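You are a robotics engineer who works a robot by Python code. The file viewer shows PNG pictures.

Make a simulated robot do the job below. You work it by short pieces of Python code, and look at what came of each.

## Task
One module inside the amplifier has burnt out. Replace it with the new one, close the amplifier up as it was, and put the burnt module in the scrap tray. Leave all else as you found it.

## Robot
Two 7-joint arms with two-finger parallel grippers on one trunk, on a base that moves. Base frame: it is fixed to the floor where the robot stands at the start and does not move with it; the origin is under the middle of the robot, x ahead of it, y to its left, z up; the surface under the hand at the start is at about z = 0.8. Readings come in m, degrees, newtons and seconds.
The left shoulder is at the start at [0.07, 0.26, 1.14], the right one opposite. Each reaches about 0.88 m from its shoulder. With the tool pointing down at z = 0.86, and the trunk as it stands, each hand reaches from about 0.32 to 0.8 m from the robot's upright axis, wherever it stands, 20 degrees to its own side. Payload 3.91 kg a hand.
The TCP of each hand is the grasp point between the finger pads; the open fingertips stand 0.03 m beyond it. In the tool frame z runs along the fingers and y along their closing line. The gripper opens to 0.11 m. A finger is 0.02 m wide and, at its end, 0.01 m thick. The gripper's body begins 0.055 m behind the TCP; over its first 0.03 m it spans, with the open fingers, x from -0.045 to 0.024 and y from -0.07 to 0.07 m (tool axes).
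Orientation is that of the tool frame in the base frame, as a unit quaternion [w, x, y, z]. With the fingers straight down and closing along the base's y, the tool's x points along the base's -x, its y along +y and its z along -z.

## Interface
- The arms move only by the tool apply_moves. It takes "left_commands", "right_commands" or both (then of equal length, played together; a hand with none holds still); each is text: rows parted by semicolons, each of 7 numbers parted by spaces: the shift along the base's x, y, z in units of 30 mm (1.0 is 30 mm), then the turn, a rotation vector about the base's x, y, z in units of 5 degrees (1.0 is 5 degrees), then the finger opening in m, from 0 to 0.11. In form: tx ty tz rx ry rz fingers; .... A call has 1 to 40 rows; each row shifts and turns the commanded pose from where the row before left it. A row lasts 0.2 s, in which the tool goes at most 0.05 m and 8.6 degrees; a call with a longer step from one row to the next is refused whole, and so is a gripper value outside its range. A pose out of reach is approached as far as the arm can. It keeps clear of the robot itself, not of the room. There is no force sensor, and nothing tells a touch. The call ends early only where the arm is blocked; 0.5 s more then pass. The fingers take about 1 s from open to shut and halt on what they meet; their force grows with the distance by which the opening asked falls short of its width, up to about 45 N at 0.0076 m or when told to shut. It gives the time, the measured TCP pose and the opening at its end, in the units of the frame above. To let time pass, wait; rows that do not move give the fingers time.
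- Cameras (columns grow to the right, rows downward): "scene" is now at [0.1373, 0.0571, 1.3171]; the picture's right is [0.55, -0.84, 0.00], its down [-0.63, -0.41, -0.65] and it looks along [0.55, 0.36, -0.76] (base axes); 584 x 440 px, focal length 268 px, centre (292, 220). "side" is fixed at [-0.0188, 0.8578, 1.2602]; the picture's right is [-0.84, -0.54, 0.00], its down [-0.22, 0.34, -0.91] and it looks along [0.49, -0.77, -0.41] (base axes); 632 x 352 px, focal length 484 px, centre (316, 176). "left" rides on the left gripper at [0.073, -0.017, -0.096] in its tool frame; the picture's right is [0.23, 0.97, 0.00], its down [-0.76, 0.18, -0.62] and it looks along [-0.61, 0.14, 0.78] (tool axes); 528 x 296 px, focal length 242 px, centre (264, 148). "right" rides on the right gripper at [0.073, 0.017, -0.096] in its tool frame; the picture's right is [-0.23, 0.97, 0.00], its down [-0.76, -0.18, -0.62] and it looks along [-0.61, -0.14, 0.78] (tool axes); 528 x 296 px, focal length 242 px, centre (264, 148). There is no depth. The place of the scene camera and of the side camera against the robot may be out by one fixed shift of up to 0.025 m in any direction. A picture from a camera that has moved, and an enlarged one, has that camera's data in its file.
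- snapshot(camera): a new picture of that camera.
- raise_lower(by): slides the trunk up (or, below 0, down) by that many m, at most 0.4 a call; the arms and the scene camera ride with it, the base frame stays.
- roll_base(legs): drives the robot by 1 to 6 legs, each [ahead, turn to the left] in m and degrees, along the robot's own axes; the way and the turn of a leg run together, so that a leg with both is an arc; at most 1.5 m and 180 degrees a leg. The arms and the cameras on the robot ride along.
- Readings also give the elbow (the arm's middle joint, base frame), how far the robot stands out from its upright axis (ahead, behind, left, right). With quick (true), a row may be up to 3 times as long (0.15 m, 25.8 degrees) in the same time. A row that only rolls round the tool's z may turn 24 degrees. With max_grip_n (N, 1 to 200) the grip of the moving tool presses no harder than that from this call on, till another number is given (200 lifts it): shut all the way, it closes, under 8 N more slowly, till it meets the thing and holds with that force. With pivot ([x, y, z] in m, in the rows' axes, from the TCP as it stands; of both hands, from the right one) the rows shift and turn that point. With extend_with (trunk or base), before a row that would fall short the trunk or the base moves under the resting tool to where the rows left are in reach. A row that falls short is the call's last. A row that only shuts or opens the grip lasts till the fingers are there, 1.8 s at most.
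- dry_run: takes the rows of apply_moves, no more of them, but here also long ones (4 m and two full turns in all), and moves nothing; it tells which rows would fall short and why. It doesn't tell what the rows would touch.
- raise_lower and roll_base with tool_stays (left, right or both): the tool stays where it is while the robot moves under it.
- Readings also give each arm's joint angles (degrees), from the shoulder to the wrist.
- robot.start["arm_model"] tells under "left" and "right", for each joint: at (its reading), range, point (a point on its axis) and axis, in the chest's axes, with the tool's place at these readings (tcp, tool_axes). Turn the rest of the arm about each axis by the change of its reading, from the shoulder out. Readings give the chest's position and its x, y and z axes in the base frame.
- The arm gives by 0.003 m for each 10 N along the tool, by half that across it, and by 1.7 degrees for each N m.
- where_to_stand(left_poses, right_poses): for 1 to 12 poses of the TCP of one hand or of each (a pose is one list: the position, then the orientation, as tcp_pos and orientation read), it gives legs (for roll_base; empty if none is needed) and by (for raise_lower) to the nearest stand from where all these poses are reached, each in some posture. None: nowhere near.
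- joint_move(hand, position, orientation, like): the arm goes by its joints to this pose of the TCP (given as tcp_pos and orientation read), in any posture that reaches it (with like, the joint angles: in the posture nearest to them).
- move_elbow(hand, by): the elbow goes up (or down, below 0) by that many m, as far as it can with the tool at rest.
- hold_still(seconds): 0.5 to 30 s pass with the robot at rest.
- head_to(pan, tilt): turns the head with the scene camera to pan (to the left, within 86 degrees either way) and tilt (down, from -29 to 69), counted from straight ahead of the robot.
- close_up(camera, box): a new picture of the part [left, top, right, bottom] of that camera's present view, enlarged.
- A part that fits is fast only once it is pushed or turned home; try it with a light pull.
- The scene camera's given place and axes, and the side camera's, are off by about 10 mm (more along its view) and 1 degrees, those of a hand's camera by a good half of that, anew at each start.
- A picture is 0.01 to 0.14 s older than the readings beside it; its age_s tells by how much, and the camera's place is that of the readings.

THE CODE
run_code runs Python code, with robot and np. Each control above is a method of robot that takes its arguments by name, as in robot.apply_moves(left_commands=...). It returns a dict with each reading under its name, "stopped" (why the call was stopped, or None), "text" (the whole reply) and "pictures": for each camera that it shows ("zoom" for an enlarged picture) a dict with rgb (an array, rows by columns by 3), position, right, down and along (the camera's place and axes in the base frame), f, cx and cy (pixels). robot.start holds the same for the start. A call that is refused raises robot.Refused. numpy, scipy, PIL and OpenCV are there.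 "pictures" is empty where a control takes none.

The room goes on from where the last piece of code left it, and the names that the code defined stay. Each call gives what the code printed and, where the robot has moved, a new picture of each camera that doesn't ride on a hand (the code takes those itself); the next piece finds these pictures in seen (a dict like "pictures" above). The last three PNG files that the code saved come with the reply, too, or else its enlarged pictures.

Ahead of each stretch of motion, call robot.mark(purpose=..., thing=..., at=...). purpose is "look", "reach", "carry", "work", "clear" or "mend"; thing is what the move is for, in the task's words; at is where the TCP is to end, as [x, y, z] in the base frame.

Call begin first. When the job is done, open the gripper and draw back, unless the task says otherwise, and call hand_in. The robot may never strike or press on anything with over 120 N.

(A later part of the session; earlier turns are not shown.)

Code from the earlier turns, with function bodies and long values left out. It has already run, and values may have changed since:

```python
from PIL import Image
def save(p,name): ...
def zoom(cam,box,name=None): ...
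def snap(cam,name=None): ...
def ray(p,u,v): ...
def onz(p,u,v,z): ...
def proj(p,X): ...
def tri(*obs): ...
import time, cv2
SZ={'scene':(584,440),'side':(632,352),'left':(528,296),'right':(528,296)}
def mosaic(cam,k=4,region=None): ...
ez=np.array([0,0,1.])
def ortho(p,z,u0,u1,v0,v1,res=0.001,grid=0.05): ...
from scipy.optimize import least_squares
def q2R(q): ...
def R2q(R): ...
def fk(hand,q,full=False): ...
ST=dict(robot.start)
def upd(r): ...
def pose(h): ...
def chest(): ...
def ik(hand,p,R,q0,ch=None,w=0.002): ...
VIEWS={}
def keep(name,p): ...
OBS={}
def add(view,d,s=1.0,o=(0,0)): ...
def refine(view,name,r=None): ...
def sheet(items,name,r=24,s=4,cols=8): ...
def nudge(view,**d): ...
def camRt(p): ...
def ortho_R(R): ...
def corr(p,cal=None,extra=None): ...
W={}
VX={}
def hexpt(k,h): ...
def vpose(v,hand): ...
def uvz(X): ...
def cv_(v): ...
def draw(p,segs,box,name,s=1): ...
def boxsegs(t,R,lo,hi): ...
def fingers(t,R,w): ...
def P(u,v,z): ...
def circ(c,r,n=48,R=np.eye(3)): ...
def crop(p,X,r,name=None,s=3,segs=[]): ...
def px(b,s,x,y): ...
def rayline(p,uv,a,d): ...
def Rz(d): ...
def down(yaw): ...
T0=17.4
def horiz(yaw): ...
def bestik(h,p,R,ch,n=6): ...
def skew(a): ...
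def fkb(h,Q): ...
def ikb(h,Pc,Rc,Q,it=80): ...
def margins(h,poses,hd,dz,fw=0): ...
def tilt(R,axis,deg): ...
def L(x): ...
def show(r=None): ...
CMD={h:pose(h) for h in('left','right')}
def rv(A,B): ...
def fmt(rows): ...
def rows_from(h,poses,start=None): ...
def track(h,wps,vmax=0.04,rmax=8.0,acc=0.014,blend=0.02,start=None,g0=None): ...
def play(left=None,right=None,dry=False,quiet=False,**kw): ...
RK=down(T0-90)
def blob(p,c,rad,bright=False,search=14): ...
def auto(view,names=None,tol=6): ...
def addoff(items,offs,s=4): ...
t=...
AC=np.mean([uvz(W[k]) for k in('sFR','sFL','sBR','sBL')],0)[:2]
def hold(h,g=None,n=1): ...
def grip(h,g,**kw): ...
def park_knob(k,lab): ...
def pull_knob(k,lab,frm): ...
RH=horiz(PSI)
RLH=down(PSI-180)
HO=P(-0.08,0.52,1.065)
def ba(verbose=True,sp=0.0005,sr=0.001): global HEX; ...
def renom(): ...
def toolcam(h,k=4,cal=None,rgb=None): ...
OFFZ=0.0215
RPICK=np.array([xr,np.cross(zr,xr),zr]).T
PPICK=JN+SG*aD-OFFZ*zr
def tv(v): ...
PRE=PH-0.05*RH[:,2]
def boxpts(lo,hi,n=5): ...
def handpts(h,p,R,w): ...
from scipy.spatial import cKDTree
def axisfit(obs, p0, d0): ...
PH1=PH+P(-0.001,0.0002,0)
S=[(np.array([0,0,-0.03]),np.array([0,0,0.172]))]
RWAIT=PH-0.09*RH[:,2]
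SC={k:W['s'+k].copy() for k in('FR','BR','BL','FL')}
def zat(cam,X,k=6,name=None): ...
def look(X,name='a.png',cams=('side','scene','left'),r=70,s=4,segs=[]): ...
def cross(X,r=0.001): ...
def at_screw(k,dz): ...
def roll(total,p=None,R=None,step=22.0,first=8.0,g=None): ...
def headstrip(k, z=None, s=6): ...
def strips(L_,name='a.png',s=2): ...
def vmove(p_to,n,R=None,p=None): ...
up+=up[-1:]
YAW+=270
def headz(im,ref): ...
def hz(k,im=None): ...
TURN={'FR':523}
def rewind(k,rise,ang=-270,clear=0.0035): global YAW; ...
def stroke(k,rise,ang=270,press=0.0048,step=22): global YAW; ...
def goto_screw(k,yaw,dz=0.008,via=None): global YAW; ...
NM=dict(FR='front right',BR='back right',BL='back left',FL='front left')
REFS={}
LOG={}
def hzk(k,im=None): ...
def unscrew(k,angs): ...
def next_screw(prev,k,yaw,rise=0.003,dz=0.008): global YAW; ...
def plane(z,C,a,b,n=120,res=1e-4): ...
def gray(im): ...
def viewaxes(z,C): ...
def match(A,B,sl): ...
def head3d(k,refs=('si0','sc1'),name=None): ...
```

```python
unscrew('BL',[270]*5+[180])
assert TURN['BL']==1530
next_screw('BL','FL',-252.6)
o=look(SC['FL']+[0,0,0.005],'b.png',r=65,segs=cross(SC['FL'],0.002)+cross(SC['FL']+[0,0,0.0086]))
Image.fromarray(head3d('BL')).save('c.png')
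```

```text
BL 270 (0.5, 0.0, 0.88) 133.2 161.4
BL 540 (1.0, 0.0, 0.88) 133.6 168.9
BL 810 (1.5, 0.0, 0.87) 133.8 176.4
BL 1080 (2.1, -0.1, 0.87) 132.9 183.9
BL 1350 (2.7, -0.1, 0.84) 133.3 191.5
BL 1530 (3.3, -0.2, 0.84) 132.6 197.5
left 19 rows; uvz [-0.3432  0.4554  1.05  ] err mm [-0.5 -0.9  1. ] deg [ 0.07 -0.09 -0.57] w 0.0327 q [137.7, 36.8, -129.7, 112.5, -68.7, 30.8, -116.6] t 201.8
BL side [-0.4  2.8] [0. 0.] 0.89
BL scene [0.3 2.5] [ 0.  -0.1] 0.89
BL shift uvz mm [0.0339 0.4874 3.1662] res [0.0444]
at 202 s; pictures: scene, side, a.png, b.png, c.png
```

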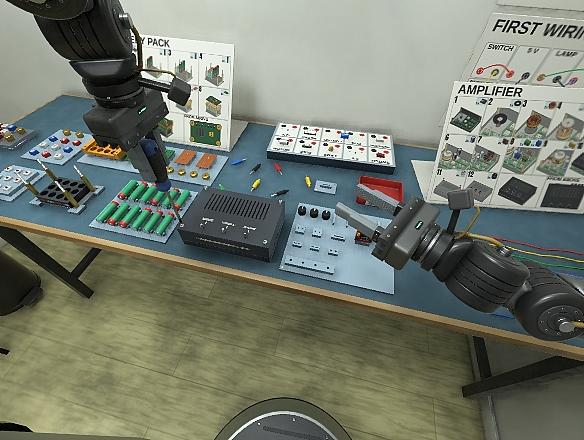

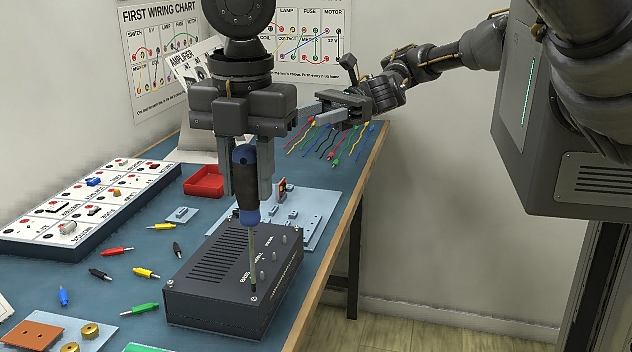

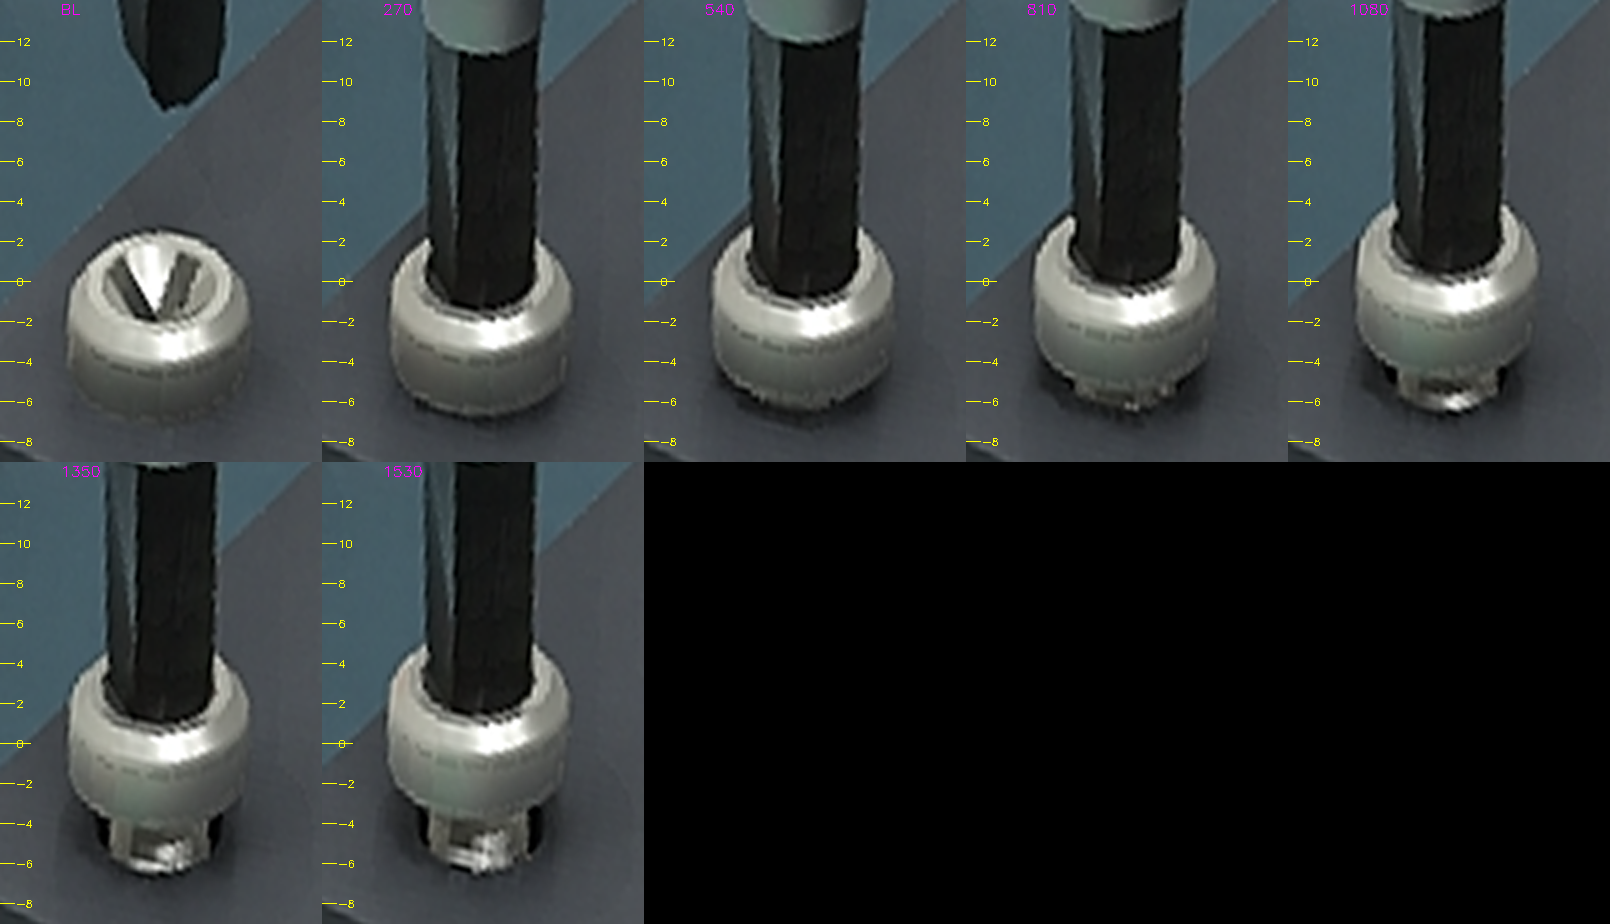

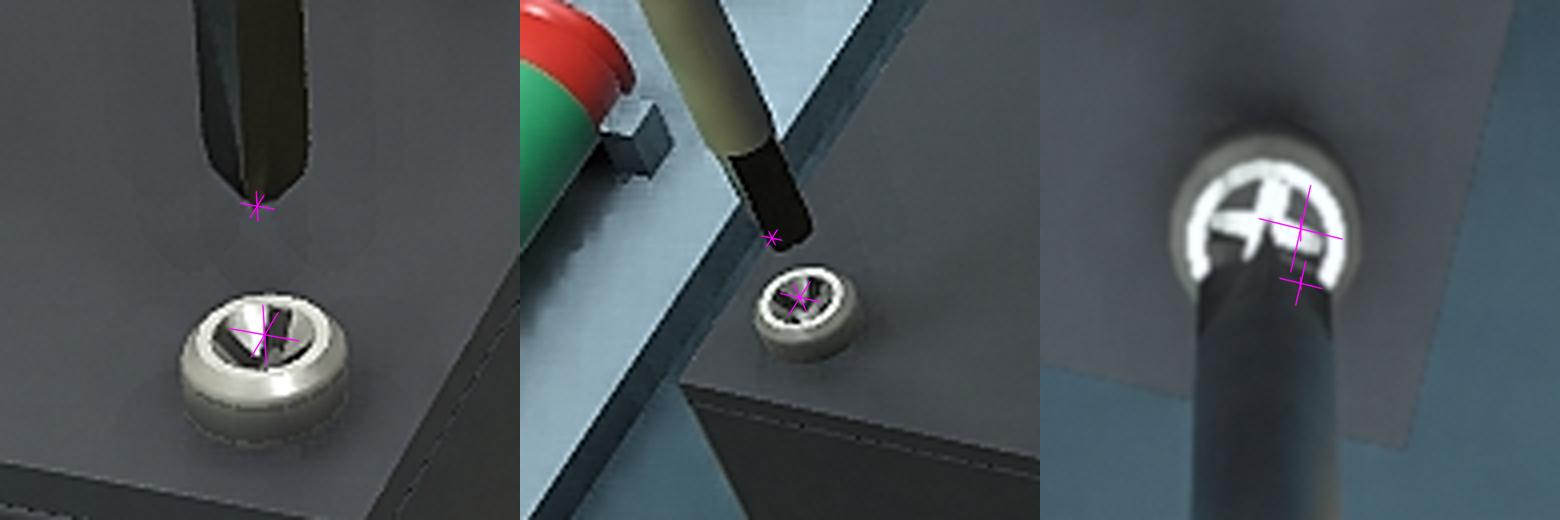

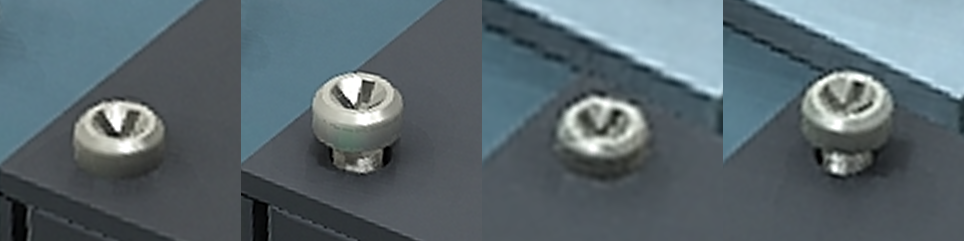

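```python
unscrew('FL',[270]*5+[180])
assert TURN['FL']==1530
robot.mark(purpose='carry',thing='screwdriver: back to the right hand',at=L(HO))
up=vmove(at_screw('FL',0.012),3)
t=track('left',[dict(p=at_screw('FL',0.026)+P(0.02,0.015,0),rot=[0,0,-12]),dict(p=HO,rot=[0,0,-100-YAW+12])],rmax=8.4,start=up[-1][:2],blend=0.01)
print(min(cKDTree(handpts('right',RWAIT,RH,0.05)).query(handpts('left',p,R,0.033))[0].min() for p,R,g in t))
play(left=up+t); YAW=-100
Image.fromarray(head3d('FL')).save('b.png')
keep('L8',mosaic('left',4,(132,0,396,222)))
S=[(np.array([0,0,-0.03]),np.array([0,0,0.172]))]
Image.fromarray(np.hstack([draw(tv(v),S,(800,100,1300,800),None,1) for v in('L7','L8')])).save('c.png')
```

```text
FL 270 (0.1, -0.1, 0.83) 153.3 205.9
unexpected
Traceback (most recent call last):
  File "code48", line 3, in <module>
    assert TURN['FL']==1530
           ^^^^^^^^^^^^^^^^
AssertionError
at 206 s; pictures: scene, side, a.png
```

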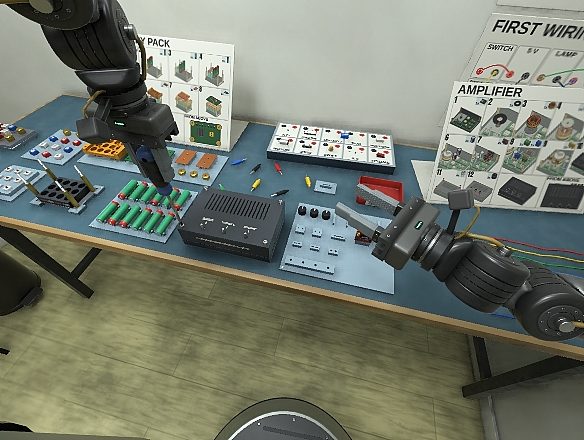

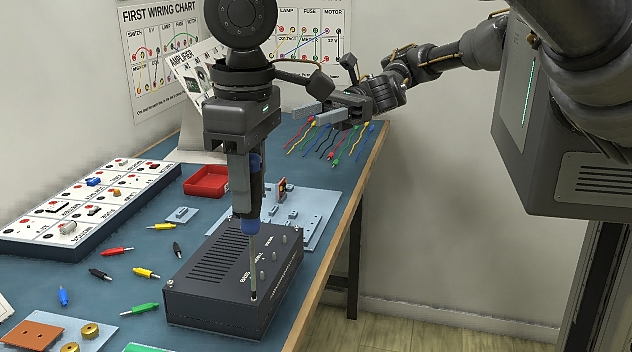

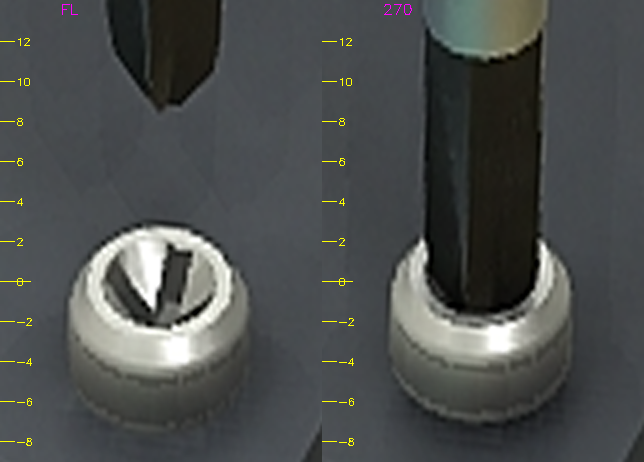

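```python
def headz(im,ref,rows=(152,195)):
    a=gray(im); b=gray(ref); T=b[rows[0]:rows[1],30:131]; m=cv2.matchTemplate(a[:,15:146],T,cv2.TM_CCOEFF_NORMED); iy,ix=np.unravel_index(m.argmax(),m.shape)
    return round((rows[0]-iy)*0.1,2),round((ix-15)*0.1,2),round(float(m.max()),2)
ROWS={'FR':(152,195),'BR':(152,195),'BL':(166,204),'FL':(168,206)}
def hzk(k,im=None):
    im=headstrip(k) if im is None else im; return tuple(float(x) for x in headz(im,REFS[k],ROWS[k]))
k='FL'; a=hzk(k); print(a); assert a[0]>=0.3
rise=a[0]/1000; HS=[]
for a_ in [270]*4+[180]:
    rewind(k,rise,-a_); stroke(k,rise,a_)
    im=headstrip(k); a=hzk(k,im); HS.append((TURN[k],im)); print(k,TURN[k],a,ST['t'])
    assert abs(a[0]-min(TURN[k]/360*0.78,3.1))<0.5
    rise=a[0]/1000
strips(HS)
robot.mark(purpose='carry',thing='screwdriver: back to the right hand',at=L(HO))
up=vmove(at_screw('FL',0.012),3)
t=track('left',[dict(p=at_screw('FL',0.026)+P(0.02,0.015,0),rot=[0,0,-12]),dict(p=HO,rot=[0,0,-100-YAW+12])],rmax=8.4,start=up[-1][:2],blend=0.01)
print(min(cKDTree(handpts('right',RWAIT,RH,0.05)).query(handpts('left',p,R,0.033))[0].min() for p,R,g in t))
play(left=up+t); YAW=-100
Image.fromarray(head3d('FL')).save('b.png')
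keep('L8',mosaic('left',4,(132,0,396,222)))
S=[(np.array([0,0,-0.03]),np.array([0,0,0.172]))]
Image.fromarray(np.hstack([draw(tv(v),S,(800,100,1300,800),None,1) for v in('L7','L8')])).save('c.png')
```

```text
(0.5, 0.0, 0.98)
FL 540 (1.1, 0.0, 0.97) 213.3
FL 810 (1.7, 0.0, 0.97) 220.8
FL 1080 (2.3, 0.0, 0.96) 228.5
FL 1350 (2.9, 0.0, 0.94) 236.0
FL 1530 (3.4, 0.2, 0.94) 242.1
0.07250689622377034
left 20 rows; uvz [-0.0798  0.521   1.0634] err mm [ 0.2  1.  -1.6] deg [ 0.06  0.15 -0.87] w 0.0327 q [132.5, -0.2, -123.5, 89.5, -56.8, 42.8, 57.0] t 246.6
FL side [-0.2  2.7] [0. 0.] 0.93
FL scene [0.4 2.3] [0.1 0. ] 0.89
FL shift uvz mm [0.1332 0.2826 3.2383] res [0.0104]
at 247 s; pictures: scene, side, a.png, b.png, c.png
```

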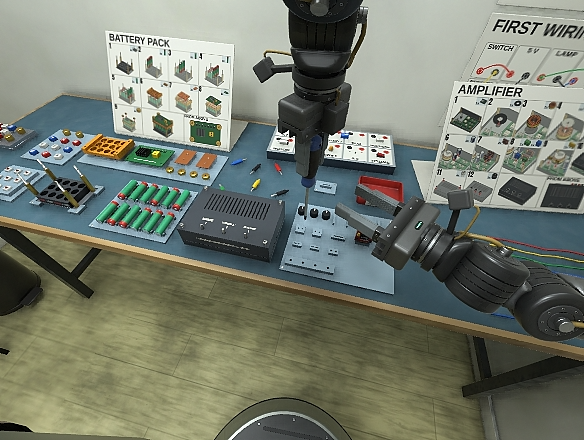

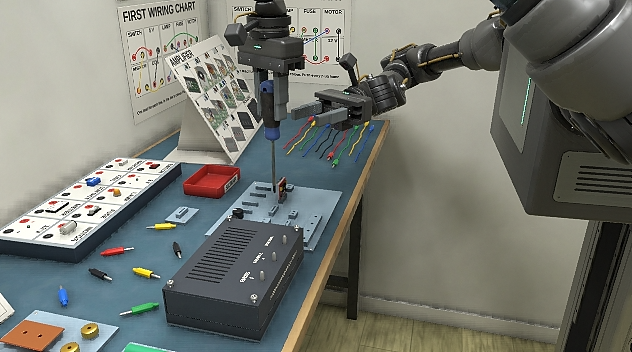

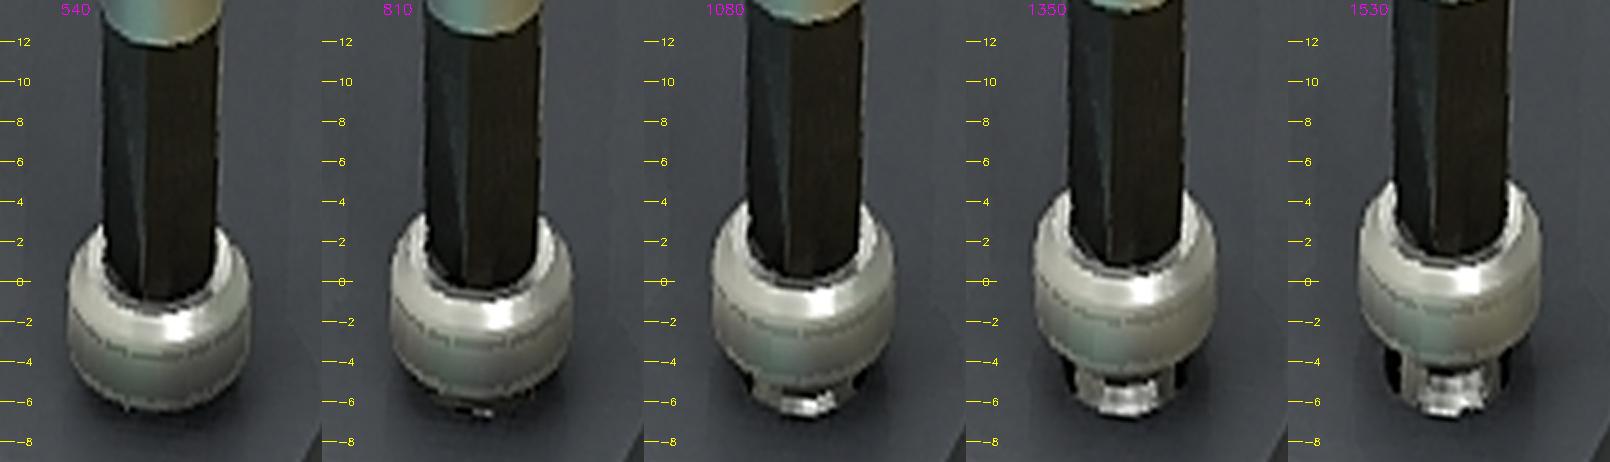

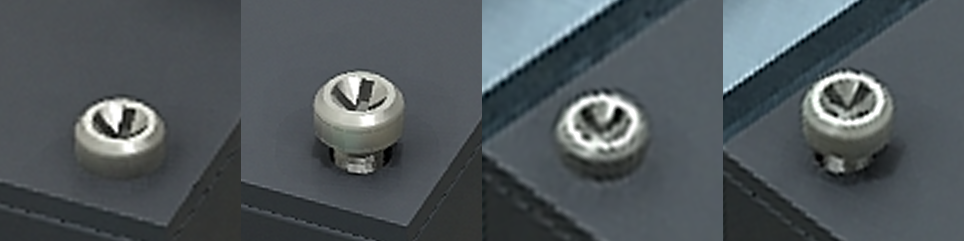

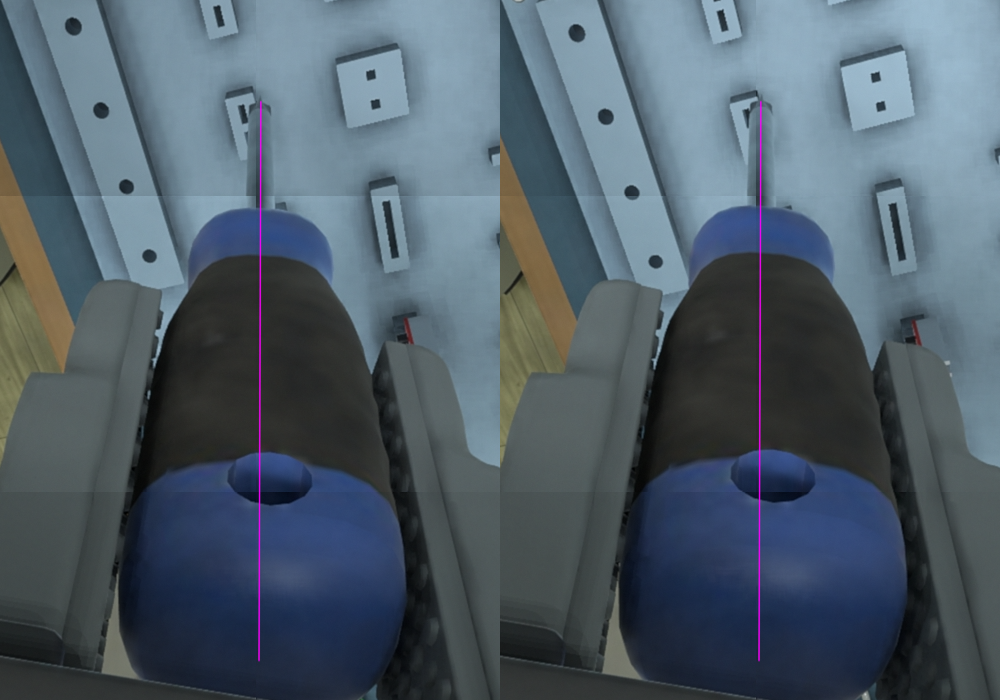

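```python
def locate(view,names=None):
    # true tool pose from known marks in a hand picture
    p=VIEWS[view]; h=p['cam']; OBS.pop(view,None); VX.pop(view,None); auto(view,names); ob=OBS.pop(view,{})
    lite={a:b for a,b in p.items() if a not in('rgb','state')}
    def f(x):
        c=corr(lite,None,x); return np.r_[np.concatenate([(proj(c,W[k])-uv)/0.5 for k,uv in ob.items()]),x[:3]/0.001,x[3:]/0.001]
    x=least_squares(f,np.zeros(6),x_scale=1e-3,loss='soft_l1').x; VX[view]=x; c=corr(lite,None,x); tc=toolcam(h); Rw=camRt(c)[0]@camRt(tc)[0].T
    return c['position']-Rw@tc['position'],Rw
pl,Rl=locate('L8'); print(uvz(pl),np.degrees(uvz(rv(RLH,Rl))))
pl7,Rl7=locate('L7'); print(uvz(pl7),np.degrees(uvz(rv(RLH,Rl7))))
PH2=PH1+(pl-pl7)
robot.mark(purpose='reach',thing='screwdriver neck, with the right hand',at=L(PH2))
play(right=track('right',[dict(p=PH2-0.02*RH[:,2]),dict(p=PH2,v=0.012)]))
grip('right',0.0,max_grip_n=200)
robot.mark(purpose='clear',thing='screwdriver: left hand lets go',at=L(HO))
grip('left',0.056)
keep('R9',mosaic('right',4,(132,0,396,222)))
S=[(np.array([0.086,0,OFFZ]),np.array([-0.12,0,OFFZ]))]
Image.fromarray(np.hstack([draw(tv(v),S,(628,0,1484,888),None,1) for v in('R5','R9')])).save('a.png')
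```

```text
L8 median shift [1.198  0.7229] 8 of 8
[-0.0807  0.5182  1.0639] [ 0.1186  0.069  -0.716 ]
L7 median shift [-0.6436 -0.1209] 8 of 8
[-0.0801  0.5196  1.0656] [ 0.0473 -0.0578  0.1148]
right 6 rows; uvz [-0.0631  0.5088  1.0121] err mm [-0.7 -0.2  0.8] deg [-0.22 -0.09 -0.5 ] w 0.0505 q [65.2, 33.7, -88.3, 123.6, 12.7, -29.1, -117.4] t 248.3
right 1 rows; uvz [-0.0625  0.5091  1.0119] err mm [-0.1  0.2  0.6] deg [-0.15 -0.06 -0.33] w 0.0258 q [65.2, 33.7, -88.3, 123.5, 12.7, -28.9, -117.4] t 249.4
left 1 rows; uvz [-0.08    0.5185  1.0647] err mm [-0.  -1.5 -0.3] deg [ 0.06  0.15 -0.71] w 0.0558 q [132.5, -0.2, -123.5, 89.6, -56.8, 42.7, 57.2] t 250.2
at 250 s; pictures: scene, side, a.png
```

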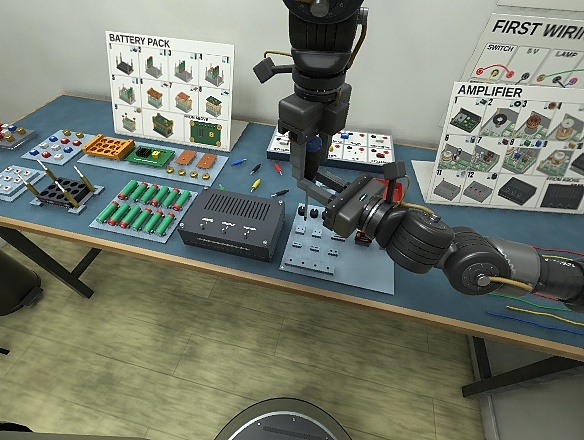

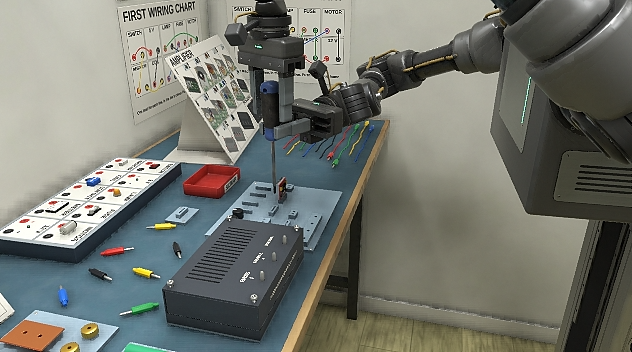

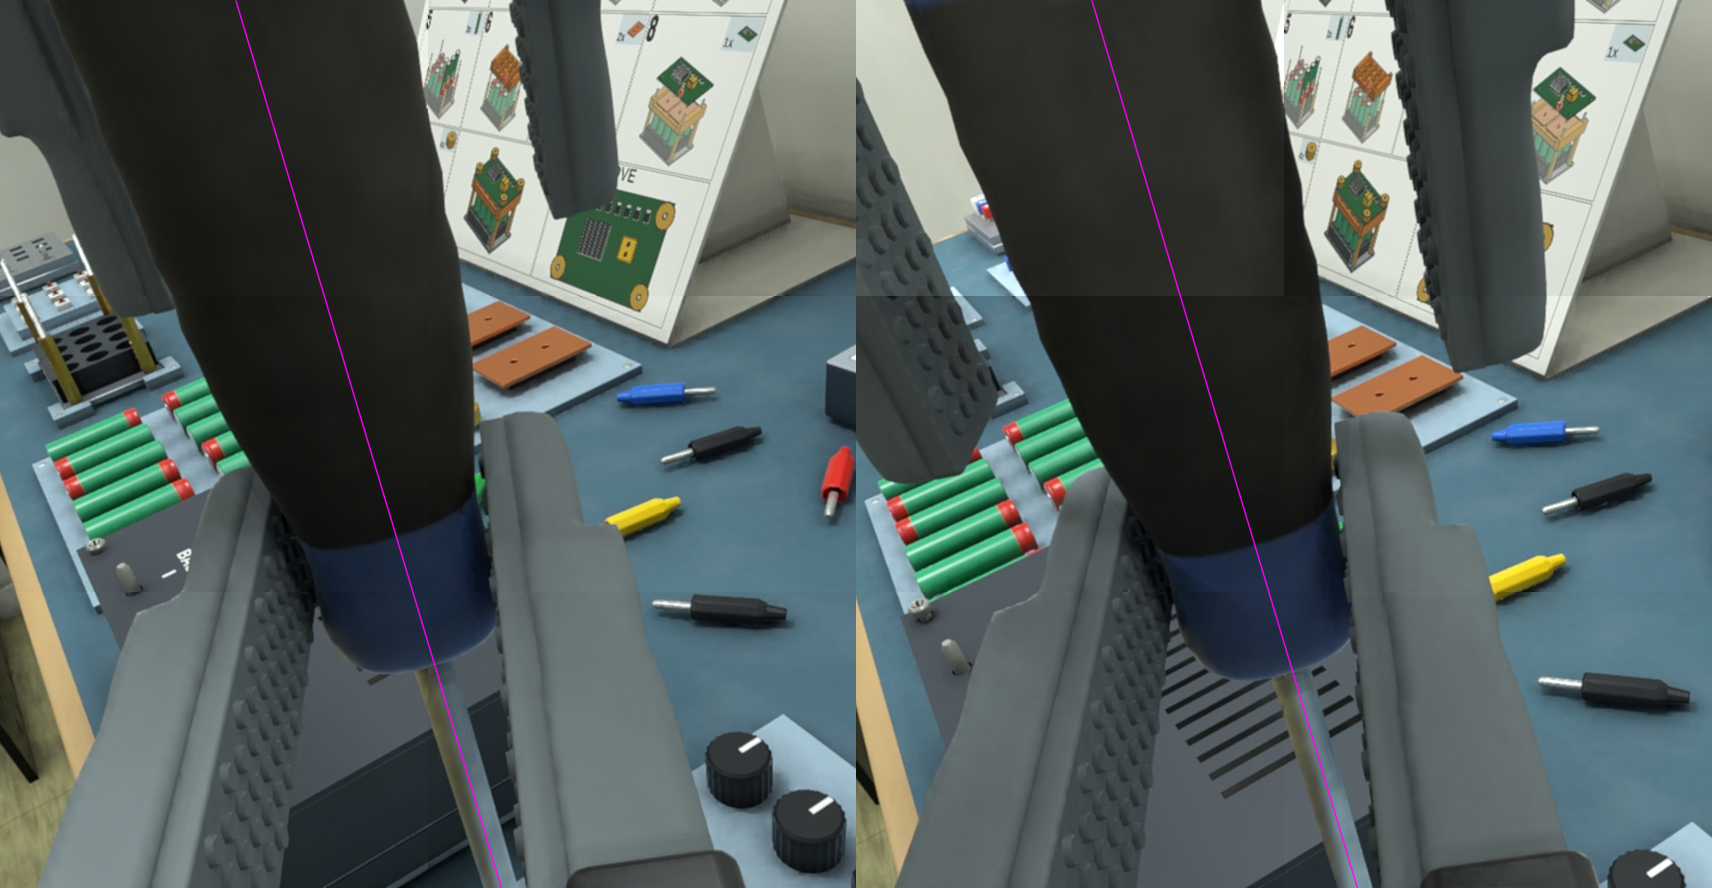

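```python
robot.mark(purpose='carry',thing='screwdriver: lay it back on the bench',at=L(PPICK))
tr=track('right',[dict(p=PRE,v=0.02),dict(p=PPICK+[0,0,0.06],R=RPICK),dict(p=PPICK+[0,0,0.012]),dict(p=PPICK+[0,0,0.0003],v=0.005)],blend=0.012,rmax=7.5)
print(min((p+R@[-0.12,0,OFFZ])[2] for p,R,g in tr[:-5]))
play(right=tr)
robot.mark(purpose='clear',thing='screwdriver',at=L(PPICK+[0,0,0.08]))
grip('right',0.048)
keep('R10',mosaic('right',4,(132,0,396,222)))
Image.fromarray(np.hstack([draw(tv(v),S,(628,0,1484,888),None,1) for v in('R4','R10')])).save('a.png')
```

```text
0.8534778631147389
right 23 rows; uvz [0.2133 0.5776 0.8345] err mm [-0.4  0.7  0.8] deg [ 0.09  0.08 -0.1 ] w 0.0258 q [100.4, 30.3, -117.6, 95.4, -66.0, 3.4, -15.2] t 256.0
right 1 rows; uvz [0.2137 0.5772 0.835 ] err mm [-0.   0.4  1.3] deg [ 0.09  0.08 -0.1 ] w 0.0481 q [101.5, 30.0, -119.1, 95.9, -64.9, 4.1, -14.6] t 257.1
at 257 s; pictures: scene, side, a.png
```

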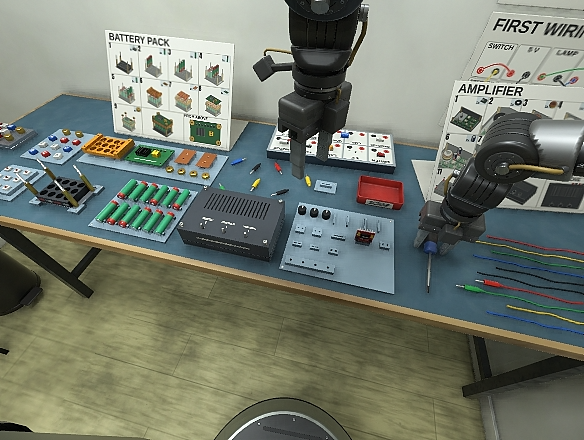

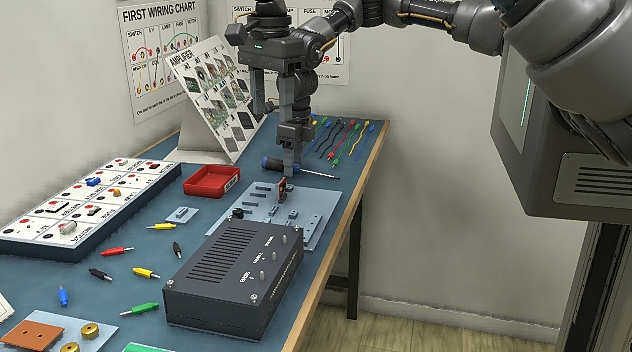

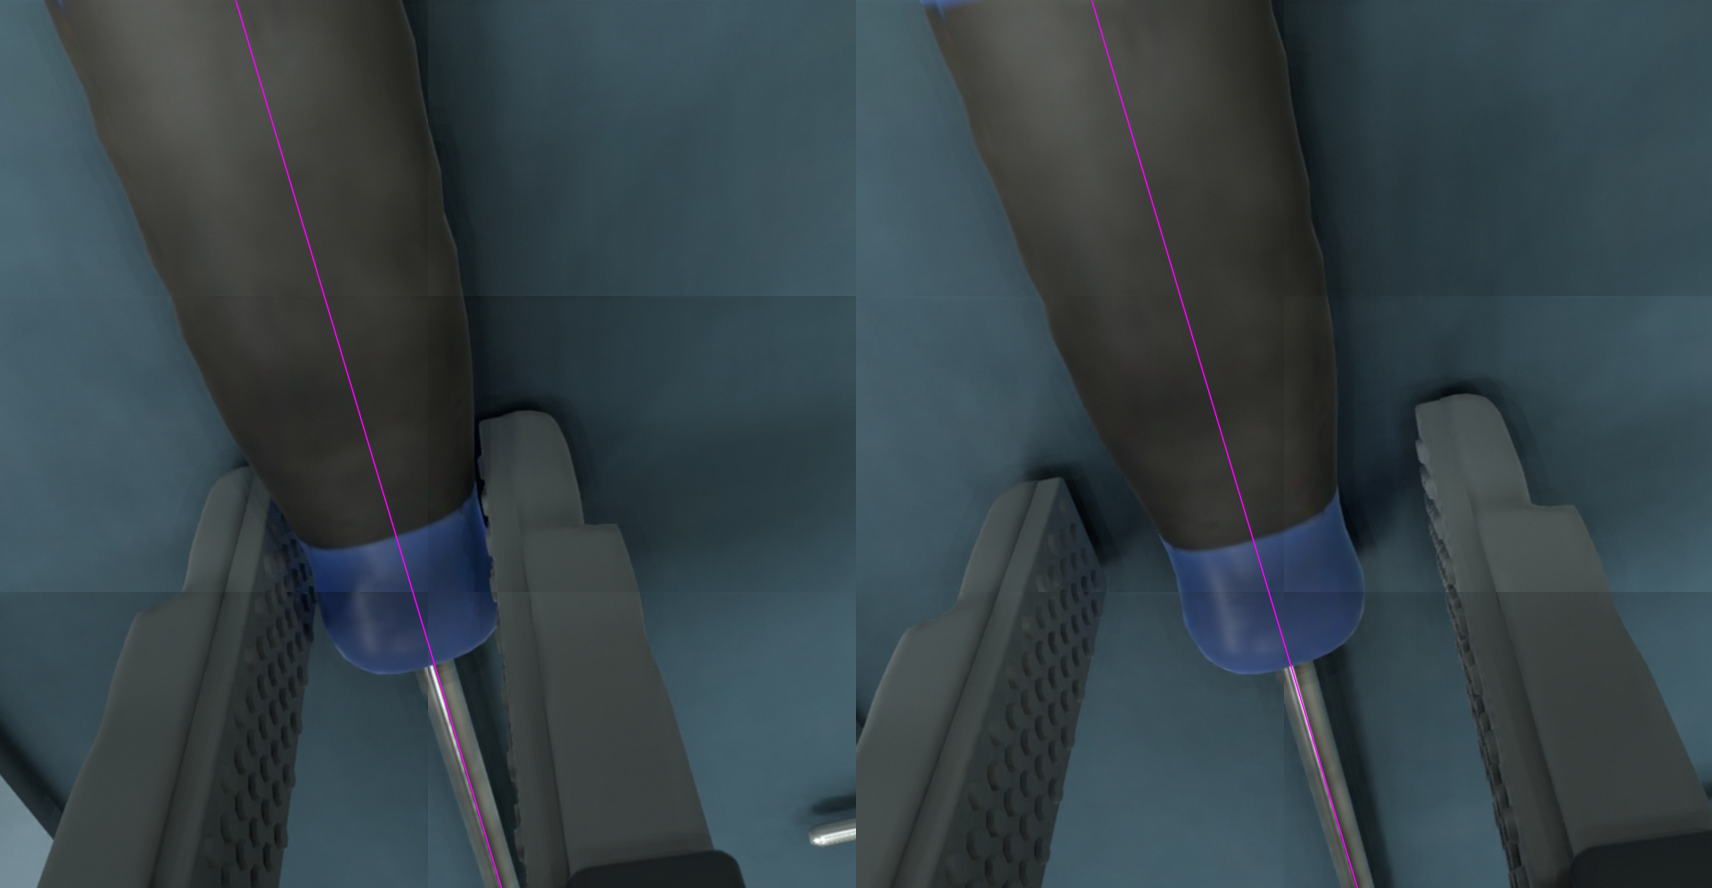

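```python
CMD['left']=(pl+np.array([0,0,0.0003]),Rl)
RR=down(T0+90); RW2=P(0.18,0.54,0.95)
ZS=0.8967
robot.mark(purpose='reach',thing='front right cover screw',at=L([*SC['FR'][:2],ZS]))
tr=track('right',[dict(p=PPICK+[0,0,0.05]),dict(p=RW2,R=RR,g=0.09)],blend=0.015)
tl=track('left',[dict(p=np.r_[SC['FR'][:2],ZS+0.04],R=RK,g=0.022),dict(p=np.r_[SC['FR'][:2],ZS+0.012],v=0.015)],vmax=0.02)
print(len(tr),len(tl))
play(left=tl,right=tr)
keep('L11',mosaic('left',4,(132,0,396,222)))
pl,Rl=locate('L11'); print(uvz(pl),np.degrees(uvz(rv(RK,Rl))))
S=circ(SC['FR']+[0,0,0.0032],0.0036)+fingers(CMD['left'][0],RK,0.022)
draw(cv_('L11'),S,(728,200,1384,888),'a.png',1.5);
```

```text
15 11
left 15 rows; uvz [-0.1516  0.4546  0.9087] err mm [ 0.3 -0.6 -0. ] deg [-0.18 -0.14  0.17] w 0.0217 q [117.4, 12.0, -124.4, 113.7, -54.1, 14.2, 93.7] t 260.5
right 15 rows; uvz [0.1792 0.5414 0.9503] err mm [-0.8  1.4  0.3] deg [-0.   -0.   -0.25] w 0.0898 q [114.3, 28.0, -114.7, 103.9, -72.4, 17.7, 78.6] t 260.5
L11 median shift [ 2.3827 -0.4865] 8 of 8
[-0.1516  0.4556  0.909 ] [-0.2542 -0.0516  0.1208]
at 260 s; pictures: scene, side, a.png
```

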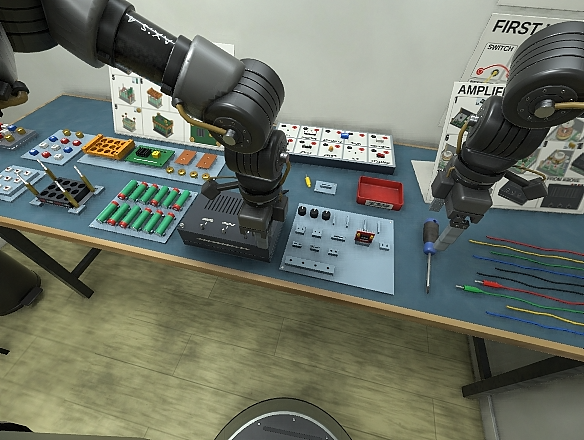

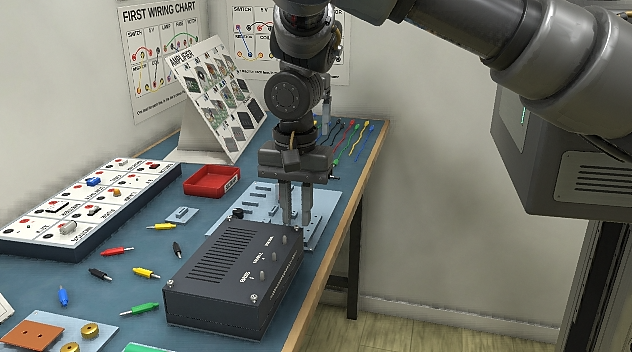

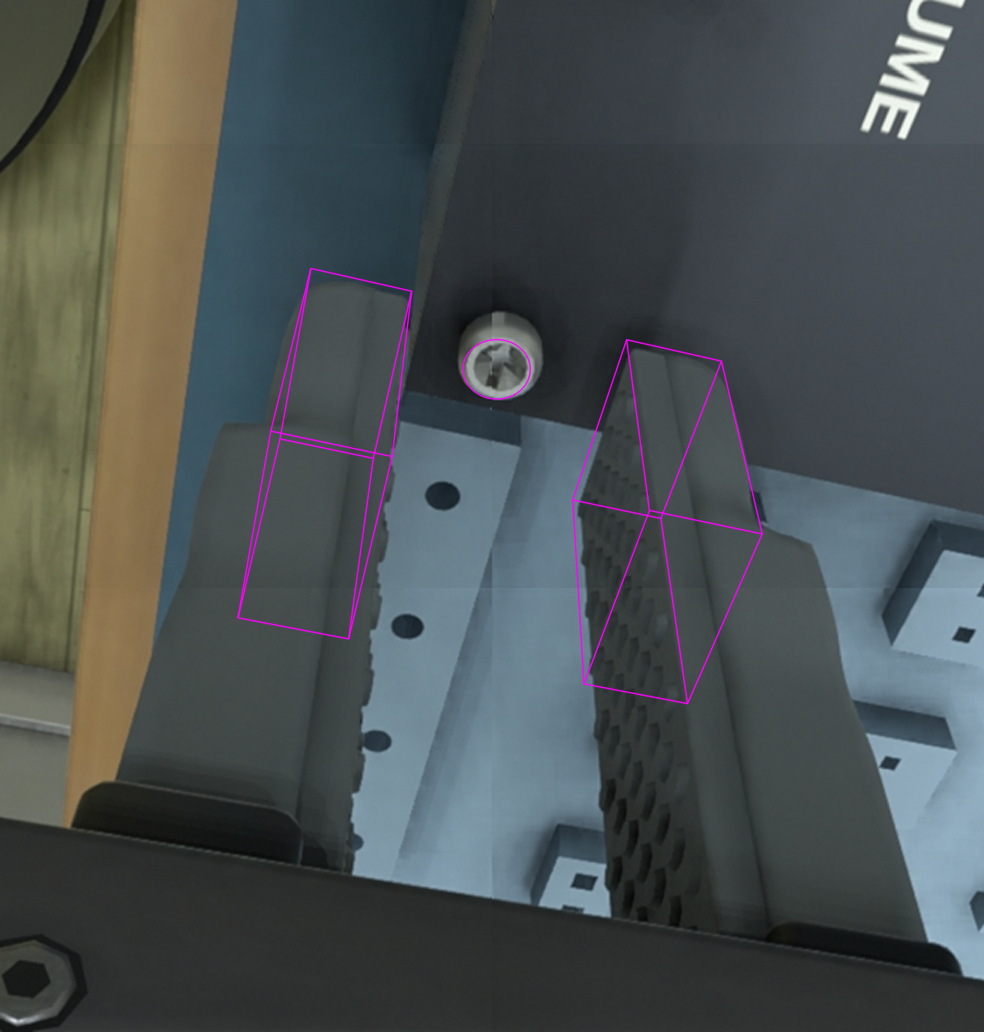

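```python
ZS=0.8962
play(left=track('left',[dict(p=np.r_[SC['FR'][:2],ZS],v=0.006)]))
grip('left',0.0,max_grip_n=12)
robot.mark(purpose='carry',thing='front right cover screw: into the screw rack',at=L([*W['h1'][:2],0.8475]))
play(left=track('left',[dict(p=np.r_[SC['FR'][:2],ZS+0.02],v=0.006)]))
o=look(SC['FR']+[0,0,0.011],r=85,s=3)
```

```text
left 3 rows; uvz [-0.151   0.4562  0.8955] err mm [ 0.9  1.  -0.7] deg [-0.16  0.02  0.17] w 0.0217 q [115.8, 11.7, -124.9, 113.3, -53.8, 12.7, 93.5] t 261.5
left 1 rows; uvz [-0.1509  0.4565  0.8959] err mm [ 1.   1.3 -0.3] deg [-0.25 -0.04  0.1 ] w 0.0081 q [115.8, 11.7, -124.9, 113.2, -53.9, 12.9, 93.3] t 263.0
left 4 rows; uvz [-0.1512  0.4559  0.9143] err mm [ 0.7  0.7 -1.9] deg [-0.16  0.02  0.17] w 0.0081 q [117.9, 12.3, -123.6, 113.6, -54.9, 15.1, 93.6] t 264.2
at 264 s; pictures: scene, side, a.png
```

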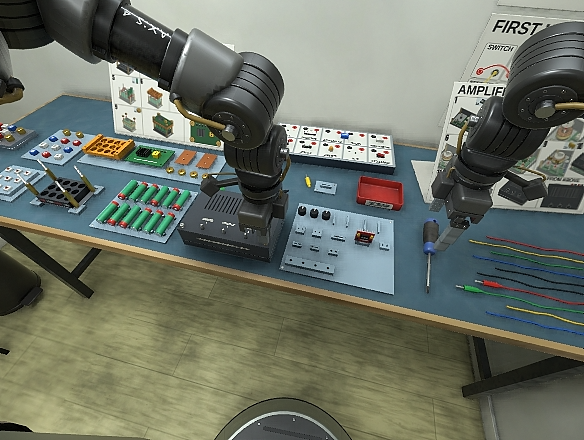

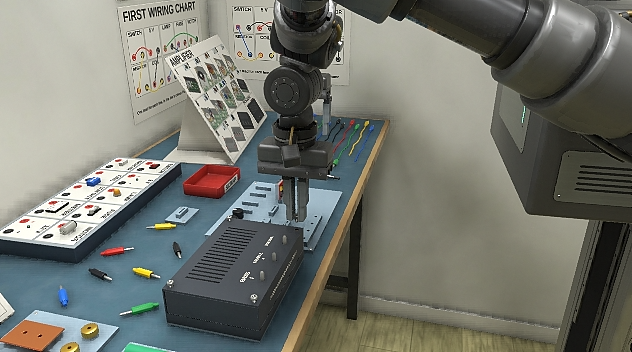

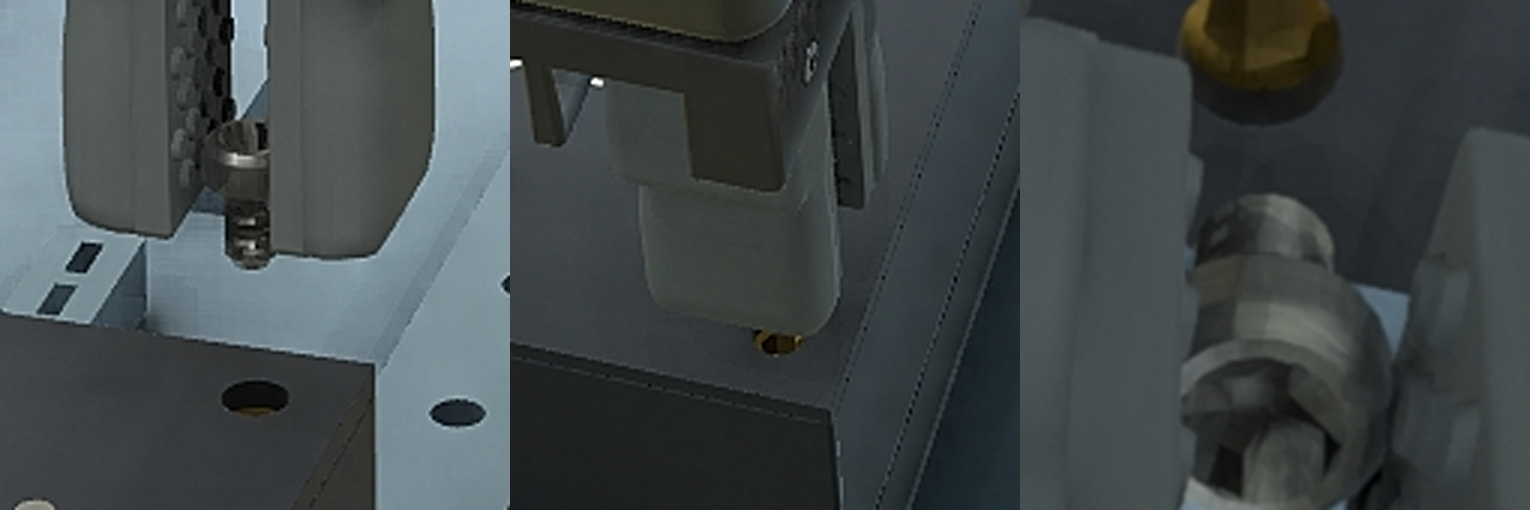

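```python
keep('Ls1',mosaic('left',4,(132,74,396,222)))
def toolpt(p,uv,z): 
    o,d=ray(p,*uv); return o+d*(z-o[2])/d[2]
def zhand(h,Xt,k=6):
    tc=toolcam(h,1); c=proj(tc,Xt); Wd,H=SZ[h]; w,hh=Wd/k,H/k
    x0=float(np.clip(c[0]-w/2,0,Wd-w)); y0=float(np.clip(c[1]-hh/2,0,H-hh)); z=zoom(h,[x0,y0,x0+w,y0+hh])
    q=dict(tc); q.update(rgb=z['rgb'],f=z['f'],cx=z['cx'],cy=z['cy']); return q
def screwsegs(x=0.0,y=0.0,z=0.0235,t=np.zeros(3),R=np.eye(3)):
    f=lambda zz,r: circ(t+R@np.array([x,y,zz]),r,32,R)
    return f(z,0.0036)+f(z+0.004,0.0046)+f(z+0.0125,0.0024)
zz=zhand('left',[0,0,0.028])
im1=draw(zz,screwsegs(0.0008),(114,0,414,296),None,2)
hov=W['h1']+P(0.0008,0,0.0365+0.003)
play(left=track('left',[dict(p=np.r_[hov[:2],ZS+0.016]),dict(p=hov,v=0.02)],blend=0.012))
keep('Ls2',mosaic('left',4,(132,74,396,222)))
zz=zhand('left',[0,0,0.032]); im2=draw(zz,screwsegs(0.0008),(114,0,414,296),None,2)
Image.fromarray(np.hstack([im1,im2])).save('b.png')
o=look(W['h1']+[0,0,0.004],r=70,s=3,segs=circ(W['h1'],0.0028)+[(W['h1'],W['h1']+[0,0,0.016])])
```

```text
left 7 rows; uvz [-0.0956  0.4599  0.8552] err mm [0.2 0.5 0. ] deg [-0.16  0.02  0.17] w 0.0081 q [109.8, 3.2, -124.1, 106.5, -53.3, 10.6, 96.3] t 266.1
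at 266 s; pictures: scene, side, b.png, a.png
```

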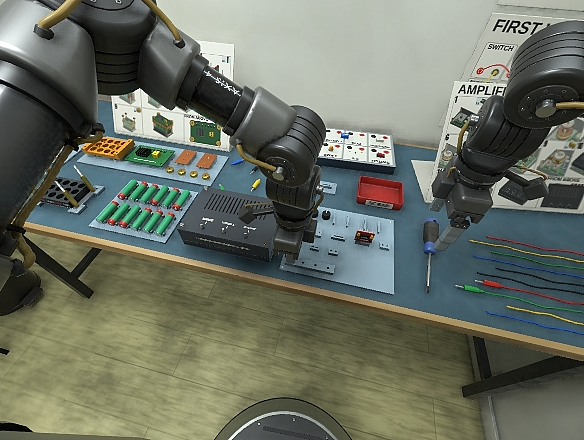

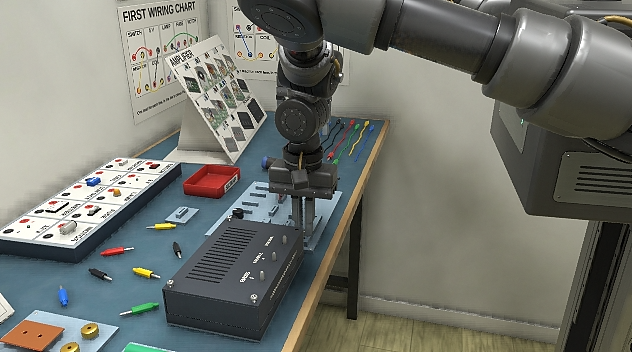

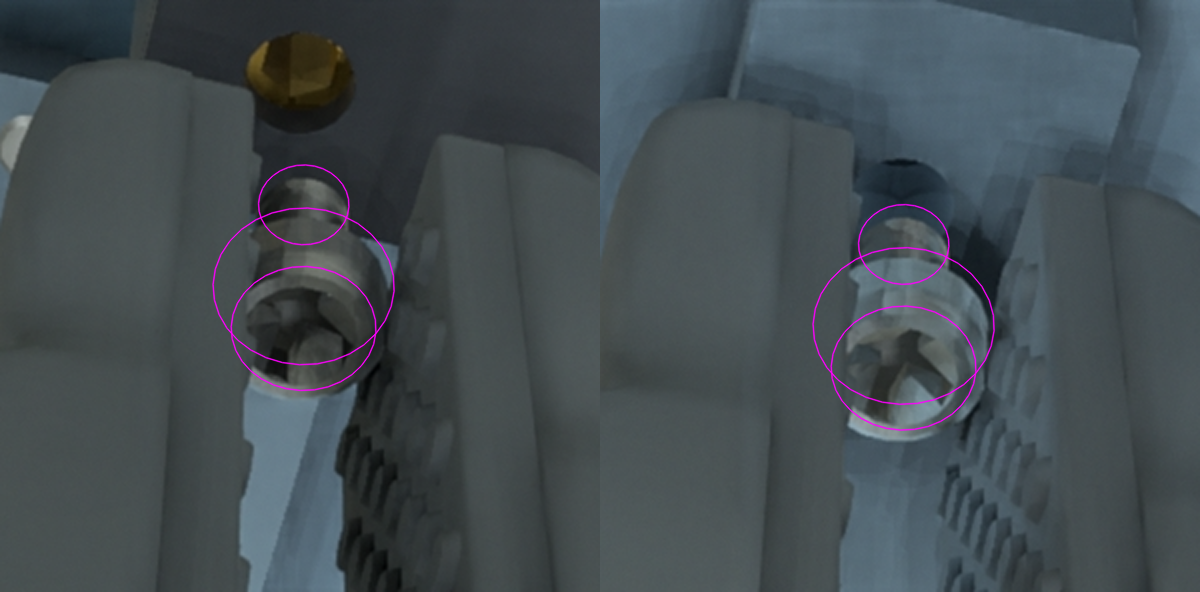

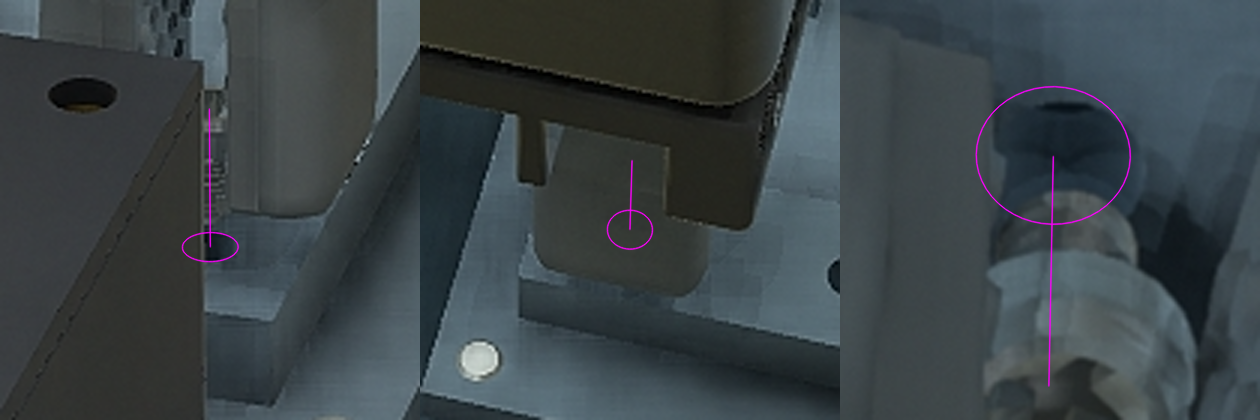

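```python
def zshow(h,Xt,segs,name=None,s=2,box=(114,0,414,296),gain=1.0):
    zz=zhand(h,Xt); zz['rgb']=np.clip(zz['rgb'].astype(float)*gain,0,255).astype(np.uint8); return zz,draw(zz,segs,box,name,s)
zz=zhand('left',[0,0,0.032])
zh=CMD['left'][0][2]-W['h1'][2]
print(zh,toolpt(zz,(114+301/2,158/2),zh))
S=screwsegs(0.0001)+circ(np.array([0.0001,0,zh]),0.0027)
zshow('left',[0,0,0.032],S,'a.png',3,gain=1.8);
```

```text
0.0395000000000123 [ 0.004  -0.0009  0.0395]
at 266 s; pictures: a.png
```

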